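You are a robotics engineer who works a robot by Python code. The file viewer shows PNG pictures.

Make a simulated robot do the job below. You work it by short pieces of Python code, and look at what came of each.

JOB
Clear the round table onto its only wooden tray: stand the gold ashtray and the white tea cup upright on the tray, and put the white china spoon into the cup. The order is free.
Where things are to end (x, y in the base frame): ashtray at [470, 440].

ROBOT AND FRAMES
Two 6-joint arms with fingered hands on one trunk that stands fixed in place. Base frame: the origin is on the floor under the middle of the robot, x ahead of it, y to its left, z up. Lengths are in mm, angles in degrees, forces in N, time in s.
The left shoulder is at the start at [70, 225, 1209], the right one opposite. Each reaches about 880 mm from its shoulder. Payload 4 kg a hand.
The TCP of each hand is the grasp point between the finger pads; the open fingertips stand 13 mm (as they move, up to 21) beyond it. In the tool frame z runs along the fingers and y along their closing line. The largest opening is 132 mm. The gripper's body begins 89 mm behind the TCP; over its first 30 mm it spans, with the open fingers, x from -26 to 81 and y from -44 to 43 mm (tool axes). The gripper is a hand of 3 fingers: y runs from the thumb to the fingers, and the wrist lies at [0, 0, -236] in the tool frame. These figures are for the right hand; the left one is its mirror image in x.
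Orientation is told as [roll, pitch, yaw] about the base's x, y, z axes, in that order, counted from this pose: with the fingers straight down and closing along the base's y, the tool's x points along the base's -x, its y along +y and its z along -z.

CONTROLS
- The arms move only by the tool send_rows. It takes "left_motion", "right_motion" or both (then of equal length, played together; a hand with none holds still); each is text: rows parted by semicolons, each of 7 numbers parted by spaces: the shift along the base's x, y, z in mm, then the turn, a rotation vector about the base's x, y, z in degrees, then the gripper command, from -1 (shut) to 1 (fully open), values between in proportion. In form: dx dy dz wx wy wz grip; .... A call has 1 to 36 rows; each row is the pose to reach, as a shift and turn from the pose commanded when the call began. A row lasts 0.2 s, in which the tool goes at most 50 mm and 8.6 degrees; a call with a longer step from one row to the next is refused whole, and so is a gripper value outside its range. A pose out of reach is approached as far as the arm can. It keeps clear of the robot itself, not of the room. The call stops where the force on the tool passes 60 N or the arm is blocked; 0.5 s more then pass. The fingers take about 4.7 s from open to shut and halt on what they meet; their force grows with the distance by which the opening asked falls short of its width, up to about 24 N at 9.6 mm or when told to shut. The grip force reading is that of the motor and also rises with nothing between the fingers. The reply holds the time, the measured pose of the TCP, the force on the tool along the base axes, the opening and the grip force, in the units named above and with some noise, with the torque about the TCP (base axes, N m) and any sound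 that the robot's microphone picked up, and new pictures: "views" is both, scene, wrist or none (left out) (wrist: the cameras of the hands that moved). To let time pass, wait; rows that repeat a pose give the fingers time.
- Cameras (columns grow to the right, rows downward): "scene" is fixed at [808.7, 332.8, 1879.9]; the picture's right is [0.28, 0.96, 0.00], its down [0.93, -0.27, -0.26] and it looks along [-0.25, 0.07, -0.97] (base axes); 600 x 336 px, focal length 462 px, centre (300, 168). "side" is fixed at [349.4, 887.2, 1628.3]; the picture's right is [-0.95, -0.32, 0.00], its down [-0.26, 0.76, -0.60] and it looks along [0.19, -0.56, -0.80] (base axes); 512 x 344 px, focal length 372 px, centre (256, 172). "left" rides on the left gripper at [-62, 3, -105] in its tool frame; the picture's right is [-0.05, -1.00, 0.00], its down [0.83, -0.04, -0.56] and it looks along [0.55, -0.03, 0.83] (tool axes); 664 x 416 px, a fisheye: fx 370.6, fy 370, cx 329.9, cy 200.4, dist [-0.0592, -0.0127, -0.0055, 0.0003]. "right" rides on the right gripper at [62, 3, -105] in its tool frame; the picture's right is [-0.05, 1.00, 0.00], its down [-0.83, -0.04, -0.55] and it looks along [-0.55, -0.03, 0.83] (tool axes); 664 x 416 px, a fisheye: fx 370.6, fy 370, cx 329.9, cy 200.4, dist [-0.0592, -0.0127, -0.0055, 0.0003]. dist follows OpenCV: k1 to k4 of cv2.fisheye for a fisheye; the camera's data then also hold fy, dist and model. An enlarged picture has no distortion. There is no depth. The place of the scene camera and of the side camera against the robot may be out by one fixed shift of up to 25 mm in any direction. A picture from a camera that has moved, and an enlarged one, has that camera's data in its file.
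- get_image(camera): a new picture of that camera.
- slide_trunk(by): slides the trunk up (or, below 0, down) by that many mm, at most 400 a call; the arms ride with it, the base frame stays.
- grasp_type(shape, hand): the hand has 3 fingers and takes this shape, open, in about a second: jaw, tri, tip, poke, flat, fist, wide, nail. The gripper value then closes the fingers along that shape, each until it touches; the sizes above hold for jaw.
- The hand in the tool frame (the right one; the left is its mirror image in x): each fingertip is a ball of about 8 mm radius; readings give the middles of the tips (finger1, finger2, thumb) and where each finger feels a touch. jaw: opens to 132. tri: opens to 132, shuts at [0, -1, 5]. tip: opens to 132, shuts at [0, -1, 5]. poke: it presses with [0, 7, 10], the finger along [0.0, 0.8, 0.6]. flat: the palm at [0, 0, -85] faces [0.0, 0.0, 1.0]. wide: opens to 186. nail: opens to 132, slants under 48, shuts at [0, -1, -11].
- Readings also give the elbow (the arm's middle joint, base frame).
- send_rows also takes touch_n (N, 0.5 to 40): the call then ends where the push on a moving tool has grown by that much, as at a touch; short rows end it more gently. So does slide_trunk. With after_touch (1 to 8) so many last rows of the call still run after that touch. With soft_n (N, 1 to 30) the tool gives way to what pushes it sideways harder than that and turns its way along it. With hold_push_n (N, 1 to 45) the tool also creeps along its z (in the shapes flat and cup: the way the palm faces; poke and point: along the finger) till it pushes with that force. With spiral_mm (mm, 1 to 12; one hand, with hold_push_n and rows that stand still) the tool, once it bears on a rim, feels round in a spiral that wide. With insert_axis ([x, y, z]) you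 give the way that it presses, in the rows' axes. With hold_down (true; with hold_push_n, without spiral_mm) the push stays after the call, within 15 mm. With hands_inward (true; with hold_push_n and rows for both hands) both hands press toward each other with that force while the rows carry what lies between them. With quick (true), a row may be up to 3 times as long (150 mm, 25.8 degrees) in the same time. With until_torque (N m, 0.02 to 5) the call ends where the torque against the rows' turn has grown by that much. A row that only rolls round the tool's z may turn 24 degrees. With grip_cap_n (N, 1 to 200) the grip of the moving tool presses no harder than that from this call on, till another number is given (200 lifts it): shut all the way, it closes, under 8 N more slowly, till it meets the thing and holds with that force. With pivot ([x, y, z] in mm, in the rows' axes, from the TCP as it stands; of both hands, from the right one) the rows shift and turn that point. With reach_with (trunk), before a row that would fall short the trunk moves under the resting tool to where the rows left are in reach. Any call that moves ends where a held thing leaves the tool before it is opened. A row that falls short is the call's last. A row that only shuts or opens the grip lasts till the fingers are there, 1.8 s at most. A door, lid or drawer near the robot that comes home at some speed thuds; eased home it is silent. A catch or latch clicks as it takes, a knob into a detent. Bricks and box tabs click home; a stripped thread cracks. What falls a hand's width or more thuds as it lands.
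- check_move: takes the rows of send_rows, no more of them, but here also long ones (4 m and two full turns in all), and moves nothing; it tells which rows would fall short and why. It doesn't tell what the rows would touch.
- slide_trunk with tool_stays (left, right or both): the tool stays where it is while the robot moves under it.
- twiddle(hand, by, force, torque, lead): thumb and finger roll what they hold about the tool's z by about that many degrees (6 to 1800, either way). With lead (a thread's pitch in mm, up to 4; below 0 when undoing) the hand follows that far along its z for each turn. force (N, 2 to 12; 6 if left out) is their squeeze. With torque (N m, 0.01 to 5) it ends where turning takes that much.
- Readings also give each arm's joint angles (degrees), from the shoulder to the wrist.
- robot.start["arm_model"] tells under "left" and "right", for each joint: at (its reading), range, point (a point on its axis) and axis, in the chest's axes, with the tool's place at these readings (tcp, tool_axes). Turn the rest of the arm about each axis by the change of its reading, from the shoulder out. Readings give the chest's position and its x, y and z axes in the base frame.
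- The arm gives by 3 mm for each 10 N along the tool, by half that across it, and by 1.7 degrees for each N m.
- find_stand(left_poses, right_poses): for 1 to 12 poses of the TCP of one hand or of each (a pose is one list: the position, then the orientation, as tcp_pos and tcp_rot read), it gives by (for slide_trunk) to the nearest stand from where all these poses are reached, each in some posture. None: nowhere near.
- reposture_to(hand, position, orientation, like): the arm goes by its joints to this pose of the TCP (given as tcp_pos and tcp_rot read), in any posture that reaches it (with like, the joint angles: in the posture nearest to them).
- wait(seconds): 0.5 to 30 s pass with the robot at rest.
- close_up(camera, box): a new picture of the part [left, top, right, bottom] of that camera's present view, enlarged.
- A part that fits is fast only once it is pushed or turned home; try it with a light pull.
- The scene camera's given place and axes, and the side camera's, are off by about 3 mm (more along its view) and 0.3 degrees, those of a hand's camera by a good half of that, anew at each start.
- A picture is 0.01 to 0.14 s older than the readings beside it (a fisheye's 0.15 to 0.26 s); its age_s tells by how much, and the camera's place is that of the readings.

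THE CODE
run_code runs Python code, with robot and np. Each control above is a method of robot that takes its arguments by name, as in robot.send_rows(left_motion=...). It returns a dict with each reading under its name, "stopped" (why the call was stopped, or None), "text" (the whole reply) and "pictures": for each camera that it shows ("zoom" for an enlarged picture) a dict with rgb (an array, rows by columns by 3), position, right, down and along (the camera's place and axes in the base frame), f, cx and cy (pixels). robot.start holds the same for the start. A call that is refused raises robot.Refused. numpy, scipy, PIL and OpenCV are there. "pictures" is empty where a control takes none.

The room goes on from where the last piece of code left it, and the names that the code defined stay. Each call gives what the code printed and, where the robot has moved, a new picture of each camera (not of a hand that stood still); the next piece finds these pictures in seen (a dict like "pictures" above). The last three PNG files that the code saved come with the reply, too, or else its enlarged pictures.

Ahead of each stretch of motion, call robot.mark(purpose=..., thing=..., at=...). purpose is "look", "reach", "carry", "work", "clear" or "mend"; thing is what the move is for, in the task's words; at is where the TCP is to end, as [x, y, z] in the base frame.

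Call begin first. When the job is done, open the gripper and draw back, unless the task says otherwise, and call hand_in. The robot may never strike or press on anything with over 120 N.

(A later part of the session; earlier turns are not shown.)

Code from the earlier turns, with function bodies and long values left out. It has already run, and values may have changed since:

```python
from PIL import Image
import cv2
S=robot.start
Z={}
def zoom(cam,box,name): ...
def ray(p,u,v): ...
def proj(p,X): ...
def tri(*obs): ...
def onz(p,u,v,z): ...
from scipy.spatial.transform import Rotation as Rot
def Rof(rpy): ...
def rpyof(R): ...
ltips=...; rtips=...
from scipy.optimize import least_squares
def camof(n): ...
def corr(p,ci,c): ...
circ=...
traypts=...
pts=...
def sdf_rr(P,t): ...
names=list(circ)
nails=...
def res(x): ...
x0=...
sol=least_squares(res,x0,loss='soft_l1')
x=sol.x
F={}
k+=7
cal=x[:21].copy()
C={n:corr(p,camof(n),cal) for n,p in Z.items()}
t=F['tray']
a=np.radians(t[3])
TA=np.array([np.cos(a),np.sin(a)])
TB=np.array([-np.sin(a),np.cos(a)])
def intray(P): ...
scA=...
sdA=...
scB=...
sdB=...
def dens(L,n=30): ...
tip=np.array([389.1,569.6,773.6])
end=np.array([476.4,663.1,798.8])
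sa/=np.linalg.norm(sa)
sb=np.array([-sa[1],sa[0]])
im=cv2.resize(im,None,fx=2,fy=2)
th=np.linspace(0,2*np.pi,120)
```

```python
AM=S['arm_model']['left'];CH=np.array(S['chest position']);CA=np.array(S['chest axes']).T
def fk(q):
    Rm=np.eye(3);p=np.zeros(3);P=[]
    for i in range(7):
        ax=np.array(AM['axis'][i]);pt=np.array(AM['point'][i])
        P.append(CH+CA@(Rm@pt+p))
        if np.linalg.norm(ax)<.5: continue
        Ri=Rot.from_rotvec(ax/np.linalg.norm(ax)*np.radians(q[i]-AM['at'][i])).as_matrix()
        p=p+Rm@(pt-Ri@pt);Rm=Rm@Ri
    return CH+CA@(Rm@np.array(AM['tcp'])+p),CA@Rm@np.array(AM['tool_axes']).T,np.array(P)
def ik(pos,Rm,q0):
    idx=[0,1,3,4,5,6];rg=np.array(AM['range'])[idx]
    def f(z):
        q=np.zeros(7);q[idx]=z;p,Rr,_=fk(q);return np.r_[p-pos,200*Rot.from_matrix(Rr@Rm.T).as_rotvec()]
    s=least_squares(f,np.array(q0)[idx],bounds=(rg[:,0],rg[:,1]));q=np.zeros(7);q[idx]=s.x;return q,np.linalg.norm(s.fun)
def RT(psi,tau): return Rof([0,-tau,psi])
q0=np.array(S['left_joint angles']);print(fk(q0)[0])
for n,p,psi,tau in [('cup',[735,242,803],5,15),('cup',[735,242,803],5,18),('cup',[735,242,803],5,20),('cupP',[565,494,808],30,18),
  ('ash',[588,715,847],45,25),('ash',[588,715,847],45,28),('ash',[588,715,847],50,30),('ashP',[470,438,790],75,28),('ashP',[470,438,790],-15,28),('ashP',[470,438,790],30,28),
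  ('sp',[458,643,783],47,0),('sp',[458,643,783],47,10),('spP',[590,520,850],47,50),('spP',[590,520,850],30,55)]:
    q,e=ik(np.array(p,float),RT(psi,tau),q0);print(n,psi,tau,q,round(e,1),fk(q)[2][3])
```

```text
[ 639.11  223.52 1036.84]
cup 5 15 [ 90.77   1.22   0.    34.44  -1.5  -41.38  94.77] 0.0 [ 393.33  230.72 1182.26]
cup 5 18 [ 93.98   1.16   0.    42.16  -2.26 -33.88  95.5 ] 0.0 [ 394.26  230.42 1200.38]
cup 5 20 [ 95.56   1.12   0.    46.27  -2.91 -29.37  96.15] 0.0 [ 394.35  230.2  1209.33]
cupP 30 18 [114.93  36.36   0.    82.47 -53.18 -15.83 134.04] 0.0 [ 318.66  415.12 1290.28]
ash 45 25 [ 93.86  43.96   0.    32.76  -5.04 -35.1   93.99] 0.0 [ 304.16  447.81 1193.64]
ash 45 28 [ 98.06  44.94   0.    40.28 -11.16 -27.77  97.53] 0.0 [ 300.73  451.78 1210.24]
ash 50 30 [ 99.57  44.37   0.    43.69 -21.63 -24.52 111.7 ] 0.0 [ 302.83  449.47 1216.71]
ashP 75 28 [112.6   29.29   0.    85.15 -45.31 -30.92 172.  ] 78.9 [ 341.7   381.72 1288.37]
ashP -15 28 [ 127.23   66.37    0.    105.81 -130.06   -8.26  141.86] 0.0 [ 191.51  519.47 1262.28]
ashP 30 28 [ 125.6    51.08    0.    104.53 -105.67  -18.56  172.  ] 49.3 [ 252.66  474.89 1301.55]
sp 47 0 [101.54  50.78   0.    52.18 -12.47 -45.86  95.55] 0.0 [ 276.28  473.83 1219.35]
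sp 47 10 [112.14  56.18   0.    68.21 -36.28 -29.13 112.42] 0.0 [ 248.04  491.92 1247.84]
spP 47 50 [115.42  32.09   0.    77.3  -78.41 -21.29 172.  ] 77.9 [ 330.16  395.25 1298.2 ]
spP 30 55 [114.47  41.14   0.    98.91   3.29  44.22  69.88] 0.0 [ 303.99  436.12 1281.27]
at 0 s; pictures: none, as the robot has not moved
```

```python
CA=Rot.from_euler('y',0.0378).as_matrix()
CH=(np.array(S['left_tcp_pos'])-CA@np.array(AM['tcp'])+np.array(S['right_tcp_pos'])-CA@np.array(S['arm_model']['right']['tcp']))/2
print(CH,fk(q0)[0])
def ikb(p,Rm):
    out=[]
    for s5,s6,s7 in [(0,-40,90),(0,40,90),(90,-30,0),(-90,-30,170),(90,30,0),(-90,30,170)]:
        q,e=ik(np.array(p,float),Rm,[110,30,0,70,s5,s6,s7])
        if e<.5 and not any(np.abs(q-o).max()<2 for o in out): out.append(q)
    return [o.round() for o in out]
for n,p,L in [('cup',[735,242,803],[(0,8),(0,10),(0,14)]),('cupP',[565,494,808],[(30,10),(15,10),(0,10)]),
 ('ash',[588,715,847],[(45,18),(45,20),(45,23),(35,23),(25,25)]),('ashP',[470,438,790],[(-15,22),(-30,22),(-45,22),(0,22),(30,22),(75,22)]),
 ('sp',[458,643,783],[(47,-10),(47,-5),(47,0)]),('spP',[590,510,850],[(47,45),(30,45),(0,45),(-20,45),(-40,45),(-60,45)])]:
    for psi,tau in L: print(n,psi,tau,ikb(p,RT(psi,tau)))
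```

```text
[  46.77    0.05 1207.49] [ 658.83  224.67 1025.47]
cup 0 8 [array([ 91.,   2.,   0.,  32.,   0., -51.,  88.])]
cup 0 10 [array([ 94.,   2.,   0.,  38.,   0., -45.,  88.])]
cup 0 14 [array([ 98.,   2.,   0.,  47.,   0., -35.,  88.])]
cupP 30 10 [array([116.,  38.,   0.,  80., -36., -25., 116.]), array([116.,  38.,   0.,  80., 144.,  25., -64.])]
cupP 15 10 [array([117.,  39.,   0.,  80., -30., -24.,  95.]), array([117.,  39.,   0.,  80., 150.,  24., -85.])]
cupP 0 10 [array([116.,  40.,   0.,  78., -23., -25.,  72.]), array([ 116.,   40.,    0.,   78.,  156.,   25., -108.])]
ash 45 18 [array([ 91.,  45.,   0.,  25.,  -0., -47.,  90.])]
ash 45 20 [array([ 96.,  46.,   0.,  33.,  -5., -41.,  92.])]
ash 45 23 [array([101.,  47.,   0.,  41., -11., -33.,  95.])]
ash 35 23 [array([101.,  48.,   0.,  40.,  -3., -34.,  78.])]
ash 25 25 [array([101.,  50.,   0.,  41.,   5., -33.,  60.])]
ashP -15 22 [array([ 132.,   70.,    0.,  108., -108.,  -17.,  118.]), array([132.,  70.,   0., 108.,  72.,  17., -62.])]
ashP -30 22 [array([132.,  69.,   0., 104., -74., -16.,  71.]), array([ 132.,   69.,    0.,  104.,  106.,   16., -109.])]
ashP -45 22 [array([129.,  65.,   0.,  99., -40., -19.,  26.])]
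ashP 0 22 [array([ 131.,   66.,    0.,  112., -131.,  -21.,  158.]), array([131.,  66.,   0., 112.,  49.,  21., -22.])]
ashP 30 22 [array([125.,  51.,   0., 114.,  39.,  29.,  31.])]
ashP 75 22 [array([119.,  30.,   0., 108.,  73.,  31.,  61.])]
sp 47 -10 [array([ 92.,  49.,   0.,  37.,  -1., -63.,  89.])]
sp 47 -5 [array([101.,  52.,   0.,  50., -11., -52.,  93.])]
sp 47 0 [array([108.,  55.,   0.,  59., -21., -43.,  99.]), array([108.,  55.,   0.,  60., 159.,  43., -81.])]
spP 47 45 [array([119.,  33.,   0., 100.,  37.,  39.,  61.])]
spP 30 45 [array([123.,  45.,   0., 102.,  15.,  34.,  55.])]
spP 0 45 [array([128.,  62.,   0.,  95., -39.,  12.,  67.]), array([ 128.,   62.,    0.,   95.,  141.,  -12., -113.])]
spP -20 45 [array([123.,  61.,   0.,  83.,  50., -21., -36.]), array([ 123.,   61.,    0.,   83., -130.,   21.,  144.])]
spP -40 45 [array([111.,  55.,   0.,  65.,  41., -47., -34.]), array([ 111.,   55.,    0.,   65., -139.,   47.,  146.])]
spP -60 45 [array([ 92.,  46.,   0.,  37.,  44., -75., -37.]), array([  92.,   46.,    0.,   37., -136.,   75.,  143.])]
at 0 s; pictures: none, as the robot has not moved
```

```python
from scipy.interpolate import PchipInterpolator, BSpline
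st={'p':np.array([658.6,225.9,1025.8]),'R':Rof(S['left_tcp_rot']),'psi':0.,'tau':0.,'g':1.,'q':q0}
def G(op): return op/66.-1
def plan(way,vmax=36,wmax=6,n=None):
    # way: list of [x,y,z,psi,tau,grip]; inner ones are spline control points
    W=np.array([list(st['p'])+[st['psi'],st['tau'],st['g']]]+[list(w) for w in way],float)
    k=min(2,len(W)-1);kn=np.r_[[0]*k,np.linspace(0,1,len(W)-k+1),[1]*k]
    D=BSpline(kn,W,k)(np.linspace(0,1,600));d=np.diff(D,axis=0)
    c=np.r_[0,np.cumsum(np.maximum(np.linalg.norm(d[:,:3],axis=1)/vmax,np.hypot(d[:,3],d[:,4])/wmax)+1e-9)]
    if n is None: n=int(np.ceil(c[-1]))+3
    v=np.minimum(1,np.minimum(np.arange(n)+.7,np.arange(n)[::-1]+.7)/3);s=np.cumsum(v)/v.sum()*c[-1]
    return np.stack([np.interp(s,c,D[:,i]) for i in range(6)],1)
def rows(P):
    return '; '.join(' '.join('%.3f'%v for v in list(w[:3]-st['p'])+list(Rot.from_matrix(RT(w[3],w[4])@st['R'].T).as_rotvec(degrees=True))+[np.clip(w[5],-1,1)]) for w in P)
def joints(P):
    q=st['q']
    for w in P: q,e=ik(w[:3],RT(w[3],w[4]),q);print(w.round(1),q.round(),round(e,1))
def show(r):
    print('\n'.join(l for l in r['text'].split('\n') if not l.startswith(('right_','trunk','chest axes'))))
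def go(P,**kw):
    global last
    P=np.array(P,float);r=robot.send_rows(left_motion=rows(P),**kw);last=r;show(r)
    w=P[-1];st.update(q=np.array(r['left_joint angles']),g=w[5])
    if r['stopped'] is None: st.update(p=w[:3].copy(),R=RT(w[3],w[4]),psi=w[3],tau=w[4])
    else:
        e=r['left_tcp_rot'];st.update(p=np.array(r['left_tcp_pos']),R=Rof(e),psi=e[2],tau=-e[1])
    return r
P=plan([[722,241,935,0,10,G(104)],[727,241.9,850,0,11,G(98)]])
print(robot.check_move(left_motion=rows(P))['text'])
robot.mark(purpose='reach',thing='white tea cup',at=[735,242,809])
r=go(P)
zoom('side',[170,90,240,165],'sd_c1')
zoom('scene',[215,230,300,300],'sc_c1')
```

```text
every row is in reach
left fingertips at the last pose, as now bent (base frame): [[739.0, 315.0, 848.0], [716.0, 315.0, 844.0], [727.0, 166.0, 847.0]]
time: 2.3
left_tcp_pos: [728.2, 240.9, 849.0]
left_tcp_rot: [0.0, -10.8, -0.1]
left_wrist_force: [-0.4, -0.2, -0.4]
left_torque: [-0.01, 0.04, 0.01]
left_opening: 93.6
left_grip_force: 0.1
left_shape: jaw
left_fingertips: [[-12.0, 53.6, 6.1], [11.0, 53.8, 5.9], [-0.3, -54.1, 4.7]]
left_joint angles: [104.3, 1.6, 0.0, 50.8, -0.1, -41.6, 88.3]
left_elbow: [390.6, 232.9, 1260.7]
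left joints allow a turn about the tool's z of: [260.0, -80.0]
chest position: [23.7, 0.6, 1209.3]
sd_c1 (344, 512, 3) {'position': array([ 349.4,  887.2, 1628.3]), 'right': array([-0.95, -0.32,  0.  ]), 'down': array([-0.26,  0.76, -0.6 ]), 'along': array([ 0.19, -0.56, -0.8 ]), 'f': 1707.6, 'cx': 489.9, 'cy': 376.1, 'age_s': 0.114}
sc_c1 (336, 600, 3) {'position': array([ 808.7,  332.8, 1879.9]), 'right': array([0.28, 0.96, 0.  ]), 'down': array([ 0.93, -0.27, -0.26]), 'along': array([-0.25,  0.07, -0.97]), 'f': 2215.6, 'cx': 504.0, 'cy': -297.6, 'age_s': 0.125}
at 2 s; pictures: scene, left, side, sd_c1.png, sc_c1.png
```

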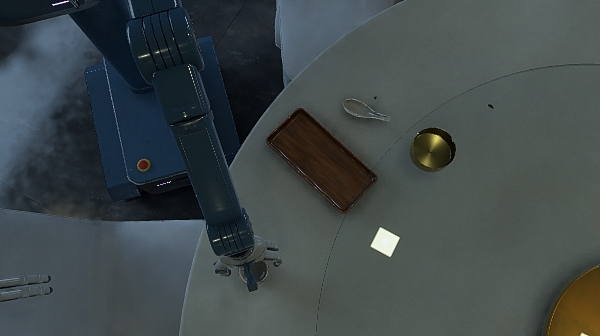

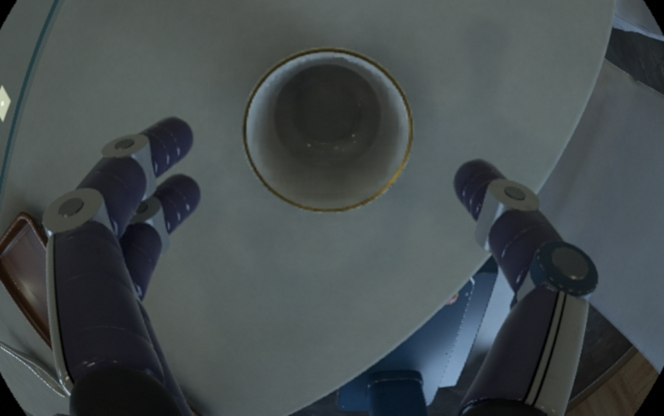

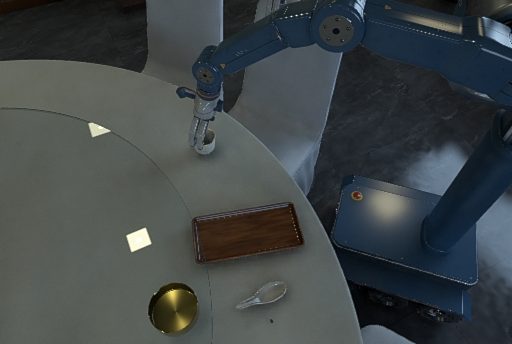

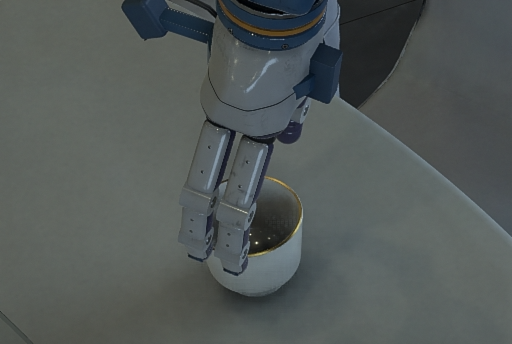

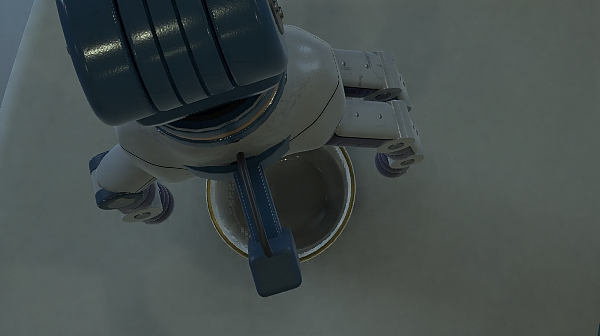

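```python
def circfit(p,L,z):
    Pp=np.array([onz(p,u,v,z)[:2] for u,v in L]);s=least_squares(lambda c:np.linalg.norm(Pp-c[:2],axis=1)-c[2],np.r_[Pp.mean(0),30]);return s.x,np.abs(s.fun).max()
c,e=circfit(seen['left'],[(243,128),(414,128),(328,47),(328,213)],818);print(c,e)
if np.linalg.norm(c[:2]-[735.5,241.9])<5:
    P=plan([[734,242.4,805.5,0,11,G(90)]],vmax=20)
    r=go(P)
    P=np.array([np.r_[P[-1][:5],-1]]*3)
    r=go(P,grip_cap_n=12)
```

```text
[735.69 241.5   35.2 ] 0.08620471366810989
time: 4.8
left_tcp_pos: [734.9, 240.9, 807.9]
left_tcp_rot: [0.1, -10.8, -0.1]
left_wrist_force: [0.9, 0.0, -0.7]
left_torque: [0.0, 0.03, -0.01]
left_opening: 89.1
left_grip_force: 0.0
left_shape: jaw
left_fingertips: [[-12.0, 53.6, 6.1], [11.0, 53.8, 5.9], [-0.3, -54.1, 4.7]]
left_joint angles: [95.6, 1.6, 0.0, 40.7, 0.0, -43.0, 88.2]
left_elbow: [392.1, 235.4, 1211.1]
left joints allow a turn about the tool's z of: [260.0, -80.0]
chest position: [23.6, 0.6, 1209.3]
time: 7.2
left_tcp_pos: [733.6, 241.5, 805.6]
left_tcp_rot: [0.2, -10.6, -0.2]
left_wrist_force: [-0.3, -0.2, -1.0]
left_mean force: [0.02, 0.18, -0.07]
left_torque: [-0.01, -0.03, 0.0]
left_opening: 58.2
left_grip_force: 12.1
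left_shape: jaw
left_fingertips: [[-12.3, 35.0, 5.3], [11.8, 35.0, 5.3], [0.6, -40.5, 3.7]]
left_touch: [[-9.9, 30.5, 4.1], [9.6, 29.6, 5.3], [0.8, -33.7, 2.9]]
left_joint angles: [95.7, 1.6, 0.0, 41.2, 0.0, -42.7, 88.2]
left_elbow: [392.1, 235.4, 1211.1]
left joints allow a turn about the tool's z of: [260.0, -80.0]
chest position: [23.8, 0.6, 1209.3]
at 7 s; pictures: scene, left, side
```

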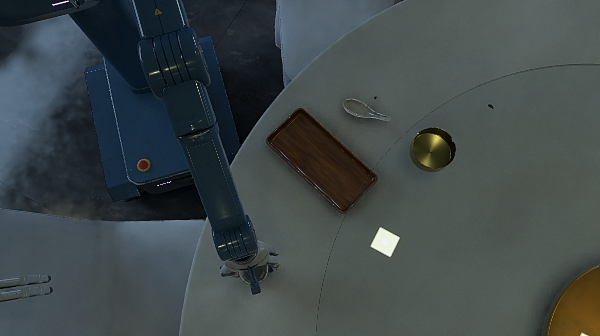

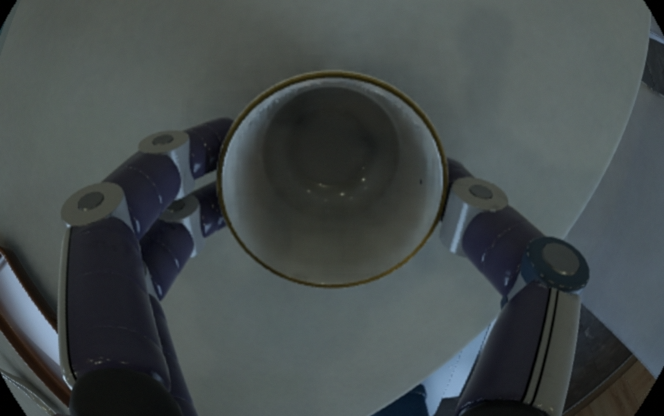

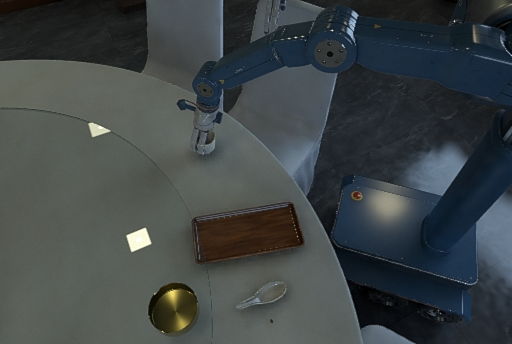

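```python
c,e=circfit(seen['left'],[(216,178),(449,180),(333,69),(333,288)],818);print(c,e)
cupT=t[:2]+55*TA;print(cupT)
off=c[:2]-st['p'][:2];psi=25;off=Rot.from_euler('z',psi,degrees=True).apply(np.r_[off,0])[:2]
xy=cupT-off
P=plan([[731,247,862,2,11,-1],[xy[0]+6,xy[1]-10,868,psi-2,11,-1],[*xy,822,psi,11,-1]],vmax=30)
print(robot.check_move(left_motion=rows(P))['text'])
robot.mark(purpose='carry',thing='white tea cup',at=[float(xy[0]),float(xy[1]),810])
r=go(P)
zoom('side',[175,175,275,270],'sd_c2')
```

```text
[734.09 240.26  35.78] 0.04584146028081193
[568.12 495.87]
every row is in reach
left fingertips at the last pose, as now bent (base frame): [[563.0, 534.0, 820.0], [542.0, 524.0, 815.0], [585.0, 460.0, 819.0]]
time: 10.5
left_tcp_pos: [566.1, 497.4, 822.8]
left_tcp_rot: [0.1, -10.9, 25.1]
left_wrist_force: [0.5, -0.2, -0.4]
left_torque: [0.04, -0.03, -0.02]
left_opening: 58.2
left_grip_force: 11.9
left_shape: jaw
left_fingertips: [[-12.3, 35.0, 5.3], [11.8, 35.0, 5.3], [0.6, -40.5, 3.7]]
left_touch: [[-10.7, 30.6, 3.9], [9.7, 28.9, 4.3], [1.0, -33.8, 3.7]]
left_joint angles: [119.3, 39.2, 0.0, 81.3, -38.0, -25.2, 111.6]
left_elbow: [303.7, 429.5, 1305.0]
left joints allow a turn about the tool's z of: [280.0, -60.0]
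chest position: [23.7, 0.8, 1209.3]
sd_c2 (344, 512, 3) {'position': array([ 349.4,  887.2, 1628.3]), 'right': array([-0.95, -0.32,  0.  ]), 'down': array([-0.26,  0.76, -0.6 ]), 'along': array([ 0.19, -0.56, -0.8 ]), 'f': 1348.1, 'cx': 368.3, 'cy': -10.9, 'age_s': 0.105}
at 11 s; pictures: scene, left, side, sd_c2.png
```

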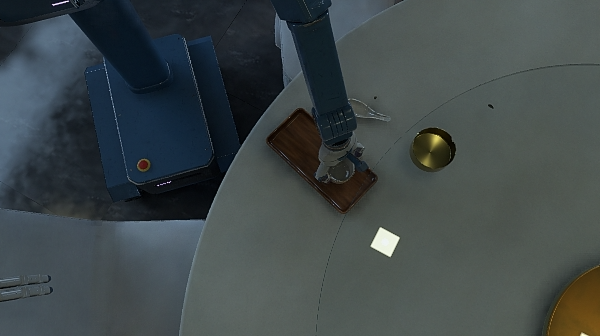

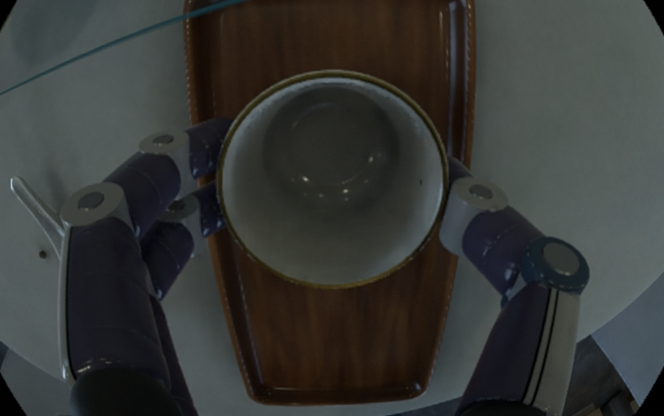

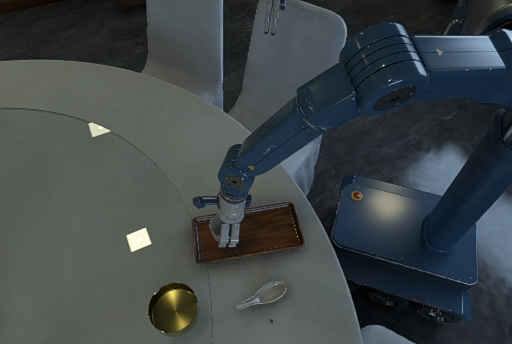

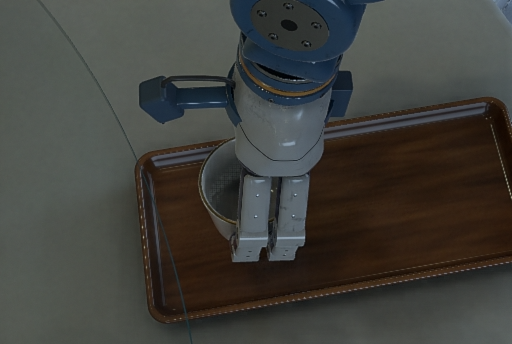

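```python
p=seen['left']
print([intray(onz(p,u,v,777)) for u,v in [(183,30),(191,110),(215,280),(477,40),(470,170),(448,320),(340,405)]])
def line(d,n,g=None):
    return np.array([np.r_[st['p']+np.array(d)*(i+1)/n,st['psi'],st['tau'],st['g'] if g is None else g] for i in range(n)])
r=go(line([0,0,-18],7),touch_n=2.5)
```

```text
[array([112.7,  66.5]), array([74.3, 65.1]), array([-18. ,  67.2]), array([104.2, -65.7]), array([ 41.3, -65.1]), array([-53.4, -66.1]), array([-136.2,    0.1])]
time: 12.3
left_tcp_pos: [567.0, 496.5, 810.3]
left_tcp_rot: [0.1, -10.9, 25.1]
left_wrist_force: [0.3, 0.4, -0.4]
left_torque: [-0.01, 0.0, 0.0]
left_opening: 58.2
left_grip_force: 12.2
left_shape: jaw
left_fingertips: [[-12.3, 35.0, 5.3], [11.8, 35.0, 5.3], [0.6, -40.5, 3.7]]
left_touch: [[-9.8, 30.8, 3.8], [10.3, 28.6, 4.9], [0.1, -34.0, 3.4]]
left_joint angles: [117.2, 38.5, 0.0, 80.2, -35.7, -24.0, 110.0]
left_elbow: [307.1, 424.1, 1296.0]
left joints allow a turn about the tool's z of: [270.0, -60.0]
chest position: [23.7, 0.6, 1209.2]
stopped in row 7 (left hand): the force on the tool changed by as much as was asked; the commanded pose now lies on the row's line, as far along as the tool got
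at 12 s; pictures: scene, left, side
```

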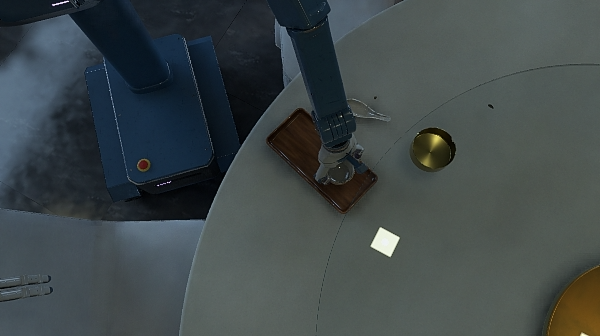

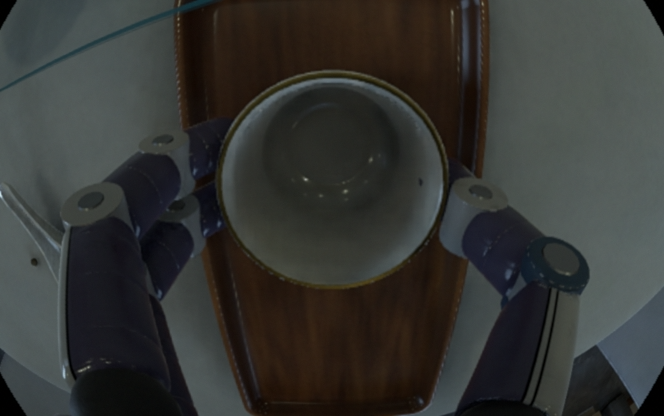

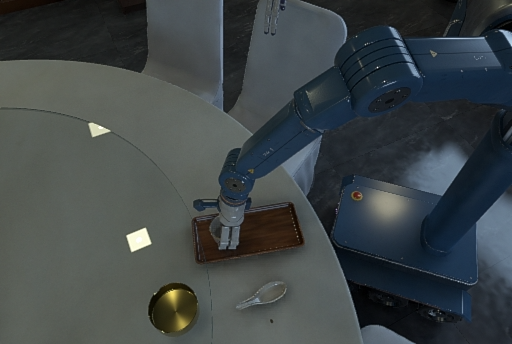

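```python
robot.mark(purpose='clear',thing='white tea cup',at=[565,497,860])
r=go(line([0,0,0],1,G(88)))
if r['left_opening']>78:
    P=plan([[560,494,905,25,13,G(110)],[578,700,935,29,21,1],[586,715,892,30,22,1]],vmax=34)
    print(robot.check_move(left_motion=rows(P))['text'])
    robot.mark(purpose='reach',thing='gold ashtray',at=[589,716,848])
    r=go(P)
    zoom('scene',[310,145,380,205],'sc_c3')
    zoom('side',[195,200,260,255],'sd_c3')
```

```text
time: 13.0
left_tcp_pos: [565.5, 497.1, 810.4]
left_tcp_rot: [-0.3, -10.7, 24.9]
left_wrist_force: [-0.3, 0.6, 0.2]
left_torque: [0.01, 0.04, -0.02]
left_opening: 69.1
left_grip_force: 0.0
left_shape: jaw
left_fingertips: [[-12.3, 41.0, 5.5], [12.6, 40.8, 4.9], [0.1, -46.9, 4.4]]
left_joint angles: [117.3, 38.8, 0.0, 80.3, -35.2, -23.9, 109.1]
left_elbow: [307.0, 428.5, 1300.1]
left joints allow a turn about the tool's z of: [270.0, -70.0]
chest position: [23.5, 0.7, 1209.3]
at 13 s; pictures: scene, left, side
```

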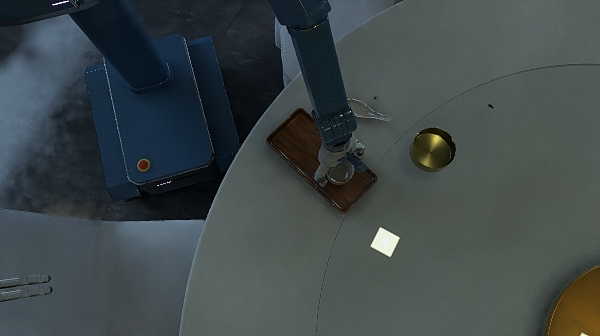

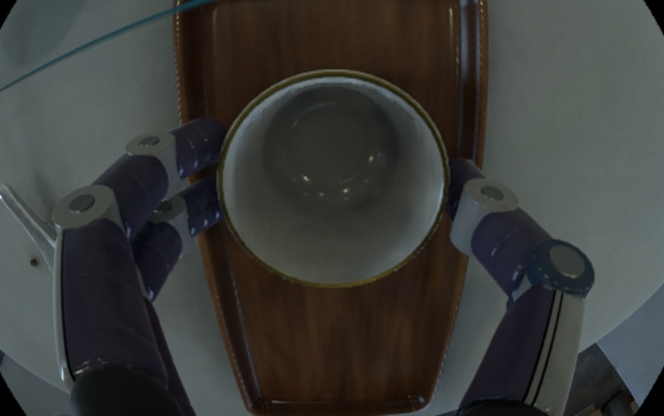

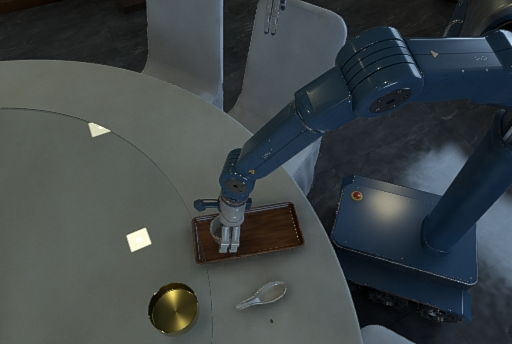

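```python
def chain(P0,way,**kw):
    keep=dict(st);w=P0[-1];st.update(p=w[:3].copy(),psi=w[3],tau=w[4],g=w[5]);P1=plan(way,**kw);st.update(keep);return np.vstack([P0,P1])
P0=np.array([np.r_[st['p']+[0,0,dz],st['psi'],st['tau'],1] for dz in [1,3,7,15,27]])
P=chain(P0,[[564,497,910,25,13,1],[578,700,935,29,21,1],[586,715,892,30,22,1]],vmax=32)
P=np.delete(P,5,0)
print(robot.check_move(left_motion=rows(P))['text'])
robot.mark(purpose='reach',thing='gold ashtray',at=[589,716,848])
r=go(P)
zoom('scene',[310,145,380,205],'sc_c3')
zoom('side',[195,200,260,255],'sd_c3')
```

```text
every row is in reach
left fingertips at the last pose, as now bent (base frame): [[572.0, 765.0, 893.0], [553.0, 754.0, 884.0], [614.0, 669.0, 889.0]]
time: 17.1
left_tcp_pos: [585.8, 715.5, 892.4]
left_tcp_rot: [-0.4, -21.9, 30.0]
left_wrist_force: [0.4, -0.2, 0.2]
left_torque: [0.02, 0.0, 0.01]
left_opening: 131.7
left_grip_force: 0.1
left_shape: jaw
left_fingertips: [[-12.3, 73.4, 4.9], [11.4, 73.7, 6.4], [0.2, -75.1, 3.6]]
left_joint angles: [109.4, 50.8, 0.0, 42.1, -8.9, -39.5, 73.8]
left_elbow: [272.1, 478.0, 1246.7]
left joints allow a turn about the tool's z of: [240.0, -100.0]
chest position: [23.5, 0.6, 1209.3]
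sc_c3 (336, 600, 3) {'position': array([ 808.7,  332.8, 1879.9]), 'right': array([0.28, 0.96, 0.  ]), 'down': array([ 0.93, -0.27, -0.26]), 'along': array([-0.25,  0.07, -0.97]), 'f': 2584.8, 'cx': 48.0, 'cy': 128.8, 'age_s': 0.07}
sd_c3 (344, 512, 3) {'position': array([ 349.4,  887.2, 1628.3]), 'right': array([-0.95, -0.32,  0.  ]), 'down': array([-0.26,  0.76, -0.6 ]), 'along': array([ 0.19, -0.56, -0.8 ]), 'f': 2328.5, 'cx': 434.3, 'cy': -175.1, 'age_s': 0.059}
at 17 s; pictures: scene, left, side, sc_c3.png, sd_c3.png
```

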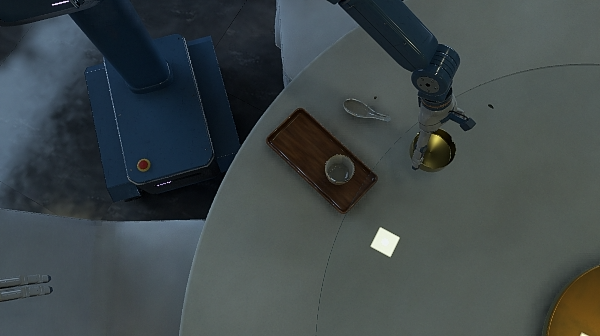

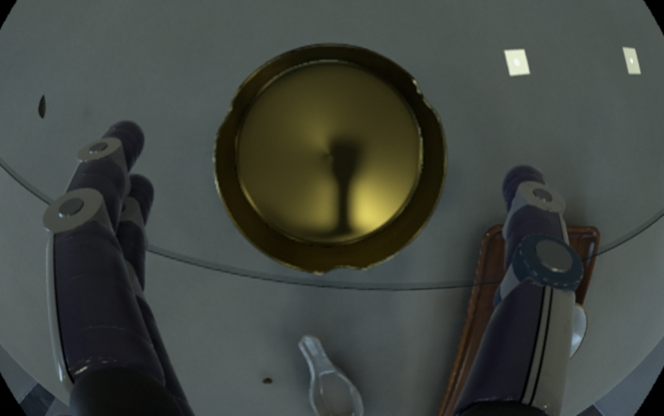

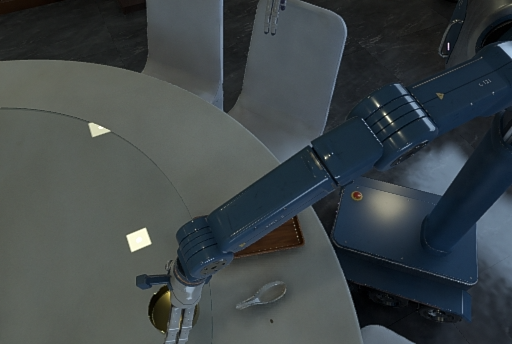

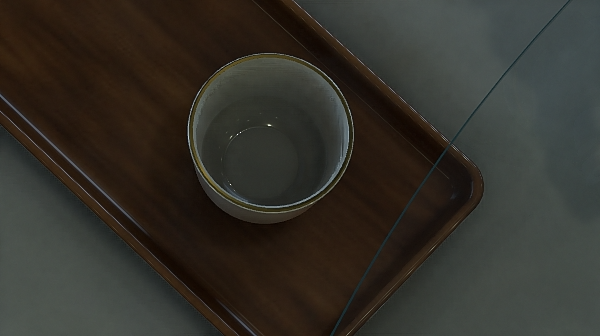

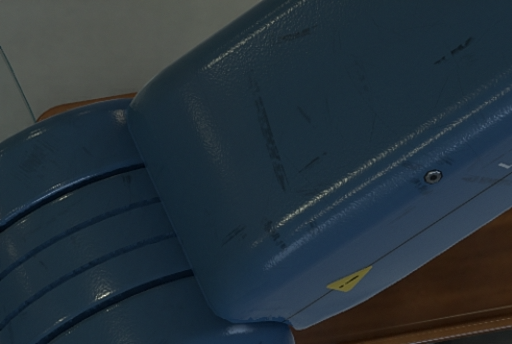

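```python
cupF,e=circfit(corr(Z['sc_c3'],0,cal),[(188,132),(354,132),(271,53),(271,212)],823);print('cup',cupF,e,intray(cupF))
zoom('left',[270,320,380,416],'l_sp1')
for z in [858,861,864]: print(z,circfit(seen['left'],[(214,165),(448,160),(328,42),(290,266)],z))
c,e=circfit(seen['left'],[(214,165),(448,160),(328,42),(290,266)],861)
if np.linalg.norm(c[:2]-[590.5,717.5])<5:
    ctr=(c[:2]+[590.5,717.5])/2
    xy=ctr-1.8*np.array([.866,.5])+1.0*np.array([-.5,.866])
    P=plan([[*xy,849,30,22,G(122)]],vmax=18)
    r=go(P)
    r=go(line([0,0,0],2,-1),grip_cap_n=20)
```

```text
cup [567.82 498.42  35.  ] 0.13207751015534086 [56.   2.4]
l_sp1 (664, 664, 3) {'position': array([ 599.2,  728.2, 1013.6]), 'right': array([ 0.54, -0.84,  0.03]), 'down': array([-0.83, -0.52,  0.21]), 'along': array([-0.16, -0.13, -0.98]), 'f': 1893.3, 'cx': 361.9, 'cy': -638.8, 'age_s': 0.214}
858 (array([588.78, 715.58,  51.32]), np.float64(0.10957805643982965))
861 (array([588.98, 715.82,  50.33]), np.float64(0.10746536886865243))
864 (array([589.19, 716.07,  49.34]), np.float64(0.10535268128032982))
time: 19.1
left_tcp_pos: [588.6, 718.9, 849.9]
left_tcp_rot: [-0.4, -21.7, 30.1]
left_wrist_force: [0.7, 1.5, -0.8]
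left_torque: [0.0, -0.01, 0.0]
left_opening: 120.6
left_grip_force: 0.1
left_shape: jaw
left_fingertips: [[-11.6, 68.6, 5.1], [12.2, 69.4, 4.7], [0.0, -70.2, 4.2]]
left_joint angles: [97.6, 48.4, 0.0, 34.3, 3.9, -39.5, 68.3]
left_elbow: [288.1, 465.3, 1206.2]
left joints allow a turn about the tool's z of: [240.0, -100.0]
chest position: [23.5, 0.7, 1209.3]
time: 20.9
left_tcp_pos: [588.4, 718.8, 850.1]
left_tcp_rot: [-0.4, -21.7, 30.1]
left_wrist_force: [0.0, 0.4, 0.8]
left_mean force: [-0.07, -0.02, 0.29]
left_torque: [0.07, -0.01, 0.03]
left_opening: 89.1
left_grip_force: 19.7
left_shape: jaw
left_fingertips: [[-11.3, 50.8, 4.6], [12.1, 50.9, 4.7], [0.8, -56.2, 3.9]]
left_touch: [[-9.4, 46.3, 4.0], [11.2, 46.0, 6.0], [1.1, -51.2, -2.2]]
left_joint angles: [97.8, 48.5, 0.0, 34.6, 3.6, -39.4, 68.4]
left_elbow: [286.8, 463.5, 1209.8]
left joints allow a turn about the tool's z of: [240.0, -100.0]
chest position: [23.6, 0.6, 1209.3]
at 21 s; pictures: scene, left, side, l_sp1.png
```

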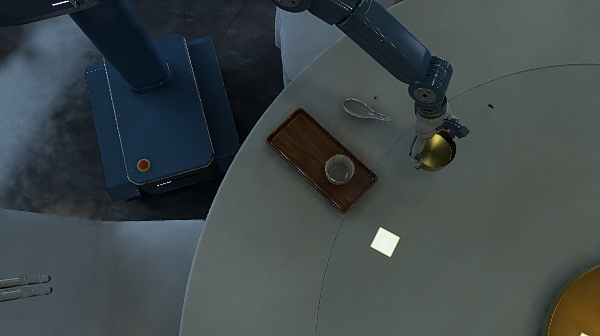

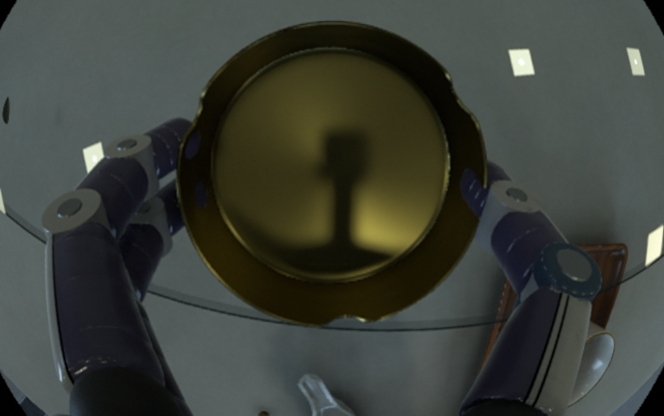

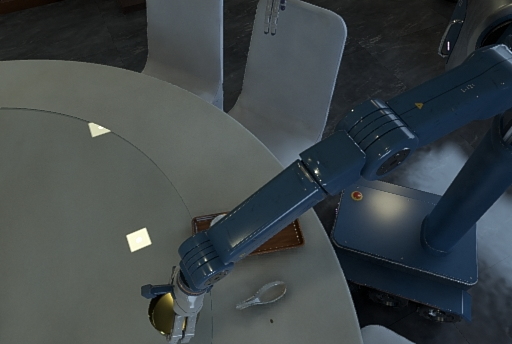

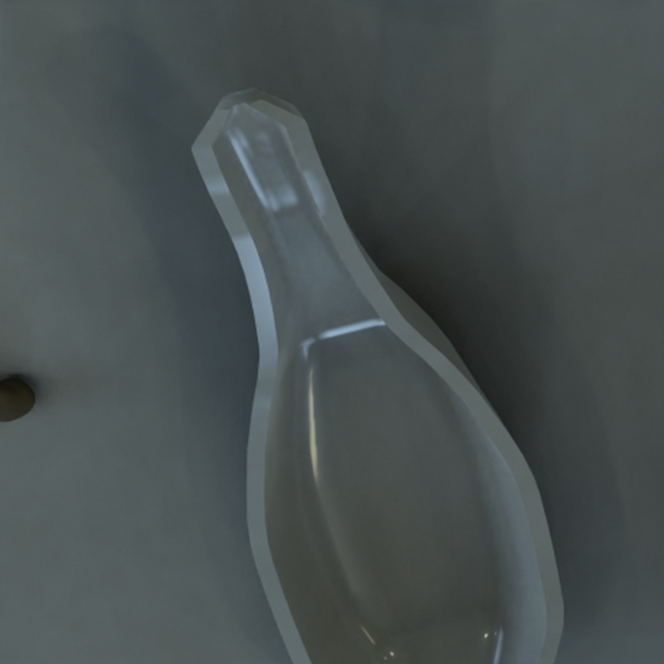

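```python
Lash=[(176,172),(488,170),(330,20),(290,321)]
for z in [861,862,863]: print(z,circfit(seen['left'],Lash,z))
c,e=circfit(seen['left'],Lash,862)
Rm=Rof(last['left_tcp_rot']);ash_t=Rm.T@(np.r_[c[:2],862]-last['left_tcp_pos']);print(ash_t)
psi=-30
xy=np.array([470,440])-(RT(psi,22)@ash_t)[:2];print(xy)
P=plan([[583,710,897,28,22,-1],[505,590,897,-5,22,-1],[xy[0]-2,xy[1]+4,885,psi,22,-1],[*xy,812,psi,22,-1]],vmax=28,wmax=5)
joints(P)
print(robot.check_move(left_motion=rows(P))['text'])
```

```text
861 (array([589.01, 716.43,  49.95]), np.float64(0.1851273861179834))
862 (array([589.12, 716.54,  49.49]), np.float64(0.18343363132152746))
863 (array([589.24, 716.66,  49.03]), np.float64(0.18173987652861))
[ -3.93  -2.39 -11.23]
[471.68 441.79]
[586.9 715.6 855.   29.7  22.   -1. ] [101.  49.   0.  38.   0. -38.  70.] 0.0
[583.7 710.7 868.6  28.3  22.   -1. ] [106.  51.   0.  43.  -6. -37.  71.] 0.0
[574.7 697.1 884.7  24.5  22.   -1. ] [116.  54.   0.  52. -16. -34.  72.] 0.0
[563.6 680.1 893.   19.8  22.   -1. ] [124.  57.   0.  61. -27. -33.  74.] 0.0
[552.5 663.1 896.4  15.1  22.   -1. ] [131.  61.   0.  67. -38. -33.  76.] 0.0
[541.5 646.1 897.   10.4  22.   -1. ] [138.  66.   0.  73. -48. -34.  77.] 0.0
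[530.8 628.2 896.8   5.7  22.   -1. ] [144.  71.   0.  78. -59. -36.  79.] 0.0
[520.6 609.1 896.3   1.   22.   -1. ] [153.  78.   0.  83. -71. -41.  81.] 0.0
[511.  588.6 895.6  -3.6  22.   -1. ] [166.  90.   0.  87. -86. -53.  82.] 2.4
[502.2 566.6 894.4  -8.3  22.   -1. ] [166.  90.   0.  89. -85. -55.  79.] 9.1
[494.2 542.7 892.9 -13.   22.   -1. ] [165.  90.   0.  92. -85. -56.  77.] 14.3
[487.2 517.5 891.  -17.6  22.   -1. ] [165.  90.   0.  96. -86. -56.  76.] 17.7
[481.2 492.4 886.1 -21.9  22.   -1. ] [164.  90.   0. 100. -87. -56.  75.] 18.7
[476.1 469.7 874.4 -25.7  22.   -1. ] [162.  90.   0. 103. -88. -53.  75.] 16.7
[472.7 452.9 854.8 -28.5  22.   -1. ] [158.  90.   0. 105. -90. -49.  74.] 11.0
[471.5 444.6 832.8 -29.7  22.   -1. ] [154.  90.   0. 106. -92. -43.  74.] 3.4
[471.6 442.3 818.1 -30.   22.   -1. ] [159.  99.   0. 106. -98. -50.  73.] 0.0
[471.7 441.8 812.  -30.   22.   -1. ] [ 161.  103.    0.  105. -101.  -53.   72.] 0.0
left hand would fall short: row 12, 13, 14 (row 12: joint 1 at its end (1 is at the shoulder); short by 26.0 mm and 5.0 degrees; another posture of the arm reaches the last pose; with reach_with the robot looks for a place from which the rows are in reach)
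left fingertips at the last pose, as now bent (base frame): [[508.0, 480.0, 813.0], [489.0, 491.0, 804.0], [444.0, 392.0, 809.0]]
at 21 s; pictures: scene, side
```

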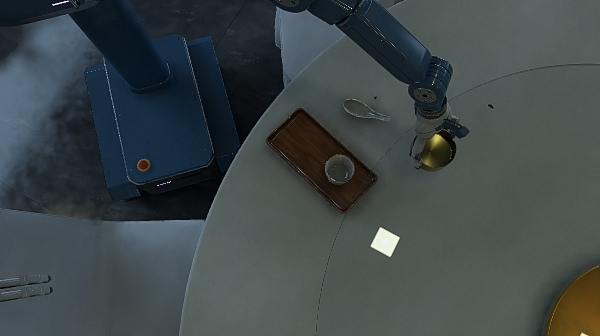

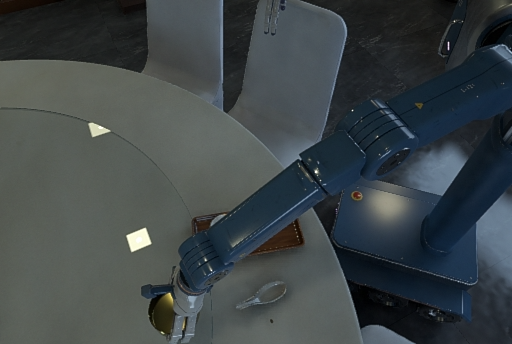

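```python
def jq(P,dz=0):
    q=st['q'];Q=[];E=[]
    for w in P: q,e=ik(w[:3]-[0,0,dz],RT(w[3],w[4]),q);Q.append(q);E.append(e)
    return np.array(Q),np.array(E)
for dz in [0,50,90]:
  for psi in [-15,-30,-45]:
    print(dz,psi,[ (z,ik(np.array([471,441,z-dz]),RT(psi,22),[125,60,0,100,-70,-16,70])[0].round().tolist()) for z in [792,815,840,865]])
```

```text
0 -15 [(792, [133.0, 70.0, 0.0, 108.0, -106.0, -18.0, 115.0]), (815, [145.0, 83.0, 0.0, 110.0, -104.0, -33.0, 105.0]), (840, [155.0, 90.0, 0.0, 111.0, -104.0, -45.0, 101.0]), (865, [160.0, 90.0, 0.0, 112.0, -102.0, -51.0, 100.0])]
0 -30 [(792, [132.0, 69.0, 0.0, 103.0, -73.0, -17.0, 70.0]), (815, [143.0, 79.0, 0.0, 106.0, -84.0, -29.0, 74.0]), (840, [155.0, 90.0, 0.0, 107.0, -92.0, -45.0, 75.0]), (865, [160.0, 90.0, 0.0, 107.0, -90.0, -51.0, 75.0])]
0 -45 [(792, [129.0, 65.0, 0.0, 98.0, -40.0, -20.0, 26.0]), (815, [137.0, 72.0, 0.0, 101.0, -57.0, -27.0, 39.0]), (840, [150.0, 82.0, 0.0, 103.0, -73.0, -40.0, 49.0]), (865, [160.0, 90.0, 0.0, 103.0, -81.0, -52.0, 52.0])]
50 -15 [(792, [116.0, 56.0, 0.0, 102.0, 1.0, 5.0, 19.0]), (815, [123.0, 62.0, 0.0, 105.0, -123.0, -8.0, 139.0]), (840, [132.0, 70.0, 0.0, 108.0, -107.0, -17.0, 117.0]), (865, [145.0, 83.0, 0.0, 110.0, -104.0, -33.0, 105.0])]
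50 -30 [(792, [116.0, 57.0, 0.0, 97.0, 20.0, -5.0, -14.0]), (815, [123.0, 62.0, 0.0, 100.0, -48.0, -8.0, 49.0]), (840, [131.0, 69.0, 0.0, 103.0, -72.0, -16.0, 69.0]), (865, [143.0, 79.0, 0.0, 106.0, -84.0, -29.0, 74.0])]
50 -45 [(792, [114.0, 55.0, 0.0, 92.0, 14.0, -15.0, -21.0]), (815, [120.0, 59.0, 0.0, 95.0, -13.0, -15.0, 2.0]), (840, [128.0, 65.0, 0.0, 98.0, -38.0, -19.0, 25.0]), (865, [137.0, 72.0, 0.0, 101.0, -57.0, -27.0, 39.0])]
90 -15 [(792, [105.0, 48.0, 0.0, 96.0, -55.0, 11.0, 82.0]), (815, [111.0, 53.0, 0.0, 99.0, -37.0, 7.0, 60.0]), (840, [119.0, 58.0, 0.0, 103.0, -153.0, -5.0, 172.0]), (865, [127.0, 65.0, 0.0, 106.0, -113.0, -11.0, 127.0])]
90 -30 [(792, [104.0, 49.0, 0.0, 91.0, -105.0, 12.0, 117.0]), (815, [111.0, 53.0, 0.0, 95.0, -122.0, 7.0, 131.0]), (840, [118.0, 58.0, 0.0, 98.0, -8.0, -5.0, 13.0]), (865, [126.0, 64.0, 0.0, 102.0, -61.0, -10.0, 61.0])]
90 -45 [(792, [103.0, 48.0, 0.0, 86.0, -133.0, 18.0, 132.0]), (815, [109.0, 52.0, 0.0, 90.0, -150.0, 16.0, 145.0]), (840, [116.0, 56.0, 0.0, 93.0, 5.0, -15.0, -13.0]), (865, [124.0, 61.0, 0.0, 96.0, -24.0, -16.0, 12.0])]
at 21 s; pictures: none, as the robot has not moved
```

```python
def ikfree(pos,Rm):
    w=pos-236.3*Rm[:,2]
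    def f(z): return fk([z[0],z[1],0,z[2],0,0,90])[2][5]-w
    s=least_squares(f,[115,35,80],bounds=([-66,-23,2],[170,89,144]));q=[s.x[0],s.x[1],0,s.x[2],0,0,90]
    d=fk(q)[1].T@Rm[:,2];ang=np.degrees(np.arccos(d[2]));n=np.hypot(d[0],d[1])
    return s.x,ang*d[0]/n,ang*d[1]/n,np.linalg.norm(s.fun)
print(ikfree(st['p'],st['R']))
for dz in [0,60]:
  for pos in [(570,670,875),(545,610,875),(520,555,872),(495,500,868),(475,450,860),(471,441,830),(471,441,792)]:
    s=''
    for psi in [-45,-20,0,20,35,50,75]:
        q,a,b,e=ikfree(np.array(pos,float)-[0,0,dz],RT(psi,22));s+=' | %d: q2=%2.0f (%3.0f,%3.0f)'%(psi,q[1],a,b)
    print(dz,pos,s)
```

```text
(array([98.38, 48.44, 35.74]), np.float64(38.27849055068691), np.float64(-1.7333065489091113), np.float64(1.7053025658242404e-13))
0 (570, 670, 875)  | -45: q2=50 ( 69,-37) | -20: q2=53 ( 54,-13) | 0: q2=55 ( 39,  2) | 20: q2=55 ( 28, 12) | 35: q2=53 ( 23, 17) | 50: q2=50 ( 21, 22) | 75: q2=44 ( 27, 28)
0 (545, 610, 875)  | -45: q2=55 ( 56, -3) | -20: q2=61 ( 37, 11) | 0: q2=64 ( 23, 19) | 20: q2=63 ( 12, 25) | 35: q2=59 (  8, 28) | 50: q2=54 (  7, 30) | 75: q2=46 ( 13, 35)
0 (520, 555, 872)  | -45: q2=63 ( 41, 16) | -20: q2=72 ( 21, 28) | 0: q2=76 (  6, 35) | 20: q2=72 ( -2, 35) | 35: q2=65 ( -5, 35) | 50: q2=57 ( -4, 36) | 75: q2=46 (  4, 39)
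0 (495, 500, 868)  | -45: q2=75 ( 26, 33) | -20: q2=89 (  3, 47) | 0: q2=89 (-10, 47) | 20: q2=84 (-19, 46) | 35: q2=68 (-16, 39) | 50: q2=57 (-13, 38) | 75: q2=44 ( -2, 40)
0 (475, 450, 860)  | -45: q2=89 ( 10, 49) | -20: q2=89 ( -5, 45) | 0: q2=89 (-18, 45) | 20: q2=81 (-25, 43) | 35: q2=63 (-22, 37) | 50: q2=51 (-18, 36) | 75: q2=38 ( -6, 38)
0 (471, 441, 830)  | -45: q2=77 ( 13, 31) | -20: q2=89 ( -8, 40) | 0: q2=89 (-20, 40) | 20: q2=67 (-22, 29) | 35: q2=56 (-22, 28) | 50: q2=46 (-19, 30) | 75: q2=34 ( -8, 34)
0 (471, 441, 792)  | -45: q2=65 ( 15, 13) | -20: q2=71 ( -2, 17) | 0: q2=67 (-13, 17) | 20: q2=57 (-21, 17) | 35: q2=49 (-23, 20) | 50: q2=41 (-20, 24) | 75: q2=31 ( -9, 30)
60 (570, 670, 875)  | -45: q2=49 ( 61,-42) | -20: q2=49 ( 51,-31) | 0: q2=51 ( 37,-11) | 20: q2=51 ( 27,  0) | 35: q2=49 ( 22,  7) | 50: q2=47 ( 21, 13) | 75: q2=41 ( 28, 20)
60 (545, 610, 875)  | -45: q2=51 ( 53,-18) | -20: q2=56 ( 35, -4) | 0: q2=58 ( 22,  4) | 20: q2=56 ( 12, 11) | 35: q2=53 (  8, 16) | 50: q2=49 (  7, 20) | 75: q2=42 ( 13, 27)
60 (520, 555, 872)  | -45: q2=57 ( 40, -1) | -20: q2=63 ( 22,  8) | 0: q2=64 (  9, 14) | 20: q2=61 ( -0, 18) | 35: q2=56 ( -4, 21) | 50: q2=51 ( -4, 25) | 75: q2=42 (  4, 30)
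60 (495, 500, 868)  | -45: q2=63 ( 27, 10) | -20: q2=70 ( 10, 18) | 0: q2=70 ( -3, 21) | 20: q2=64 (-11, 22) | 35: q2=56 (-14, 23) | 50: q2=49 (-13, 26) | 75: q2=39 ( -4, 32)
60 (475, 450, 860)  | -45: q2=67 ( 17, 15) | -20: q2=73 ( -0, 21) | 0: q2=70 (-12, 20) | 20: q2=60 (-20, 20) | 35: q2=51 (-21, 22) | 50: q2=43 (-19, 25) | 75: q2=33 ( -8, 31)
60 (471, 441, 830)  | -45: q2=60 ( 15,  5) | -20: q2=64 ( -1,  8) | 0: q2=60 (-13, 10) | 20: q2=52 (-21, 12) | 35: q2=45 (-23, 16) | 50: q2=38 (-21, 21) | 75: q2=29 ( -9, 27)
60 (471, 441, 792)  | -45: q2=53 ( 14, -6) | -20: q2=54 ( -2, -3) | 0: q2=51 (-14, -0) | 20: q2=45 (-22,  5) | 35: q2=39 (-23, 11) | 50: q2=34 (-21, 16) | 75: q2=26 (-10, 24)
at 21 s; pictures: none, as the robot has not moved
```

```python
psi=-26
xy=np.array([470,440])-(RT(psi,22)@ash_t)[:2]
for way in [[[588,712,880,29,22,-1],[570,560,876,12,22,-1],[535,430,876,-8,22,-1],[490,415,845,-22,22,-1],[*xy,812,psi,22,-1]]]:
    P=plan(way,vmax=28,wmax=5);Q,E=jq(P)
    for w,q,e in zip(P,Q,E): print(w[:4].round(),q.round(),round(e,1),'cupdist',round(np.linalg.norm(w[:2]-cupF[:2])),'bottom',round(w[2]-27))
    print(robot.check_move(left_motion=rows(P))['text'])
```

```text
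[588. 715. 855.  30.] [101.  49.   0.  38.   0. -38.  70.] 0.0 cupdist 217 bottom 828
[587. 705. 866.  28.] [107.  50.   0.  44.  -6. -36.  72.] 0.0 cupdist 208 bottom 839
[584. 683. 875.  26.] [115.  52.   0.  54. -16. -32.  76.] 0.0 cupdist 186 bottom 848
[581. 657. 878.  23.] [121.  53.   0.  62. -26. -29.  81.] 0.0 cupdist 159 bottom 851
[578. 631. 878.  20.] [125.  54.   0.  69. -35. -27.  86.] 0.0 cupdist 133 bottom 851
[575. 604. 877.  17.] [129.  55.   0.  76. -44. -25.  91.] 0.0 cupdist 106 bottom 850
[571. 578. 877.  14.] [132.  56.   0.  81. -52. -24.  96.] 0.0 cupdist 80 bottom 850
[566. 552. 876.  10.] [134.  57.   0.  86. -59. -23. 101.] 0.0 cupdist 53 bottom 849
[560. 526. 876.   7.] [136.  57.   0.  91. -66. -23. 105.] 0.0 cupdist 28 bottom 849
[554. 500. 876.   3.] [138.  58.   0.  96. -72. -23. 108.] 0.0 cupdist 14 bottom 849
[546. 474. 876.  -1.] [140.  58.   0. 100. -78. -23. 110.] 0.0 cupdist 32 bottom 849
[537. 450. 873.  -6.] [141.  59.   0. 104. -82. -22. 111.] 0.0 cupdist 57 bottom 846
[525. 432. 868. -11.] [141.  60.   0. 107. -86. -23. 111.] 0.0 cupdist 79 bottom 841
[511. 422. 859. -15.] [142.  64.   0. 109. -89. -24. 107.] 0.0 cupdist 95 bottom 832
[495. 422. 845. -20.] [143.  70.   0. 110. -91. -26.  99.] 0.0 cupdist 106 bottom 818
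[481. 431. 827. -24.] [143.  75.   0. 109. -91. -28.  90.] 0.0 cupdist 110 bottom 800
[474. 438. 816. -25.] [142.  78.   0. 107. -90. -28.  85.] 0.0 cupdist 111 bottom 789
[472. 442. 812. -26.] [142.  79.   0. 107. -89. -28.  83.] 0.0 cupdist 112 bottom 785
every row is in reach
left fingertips at the last pose, as now bent (base frame): [[505.0, 482.0, 813.0], [485.0, 492.0, 804.0], [447.0, 390.0, 809.0]]
at 21 s; pictures: scene, side
```

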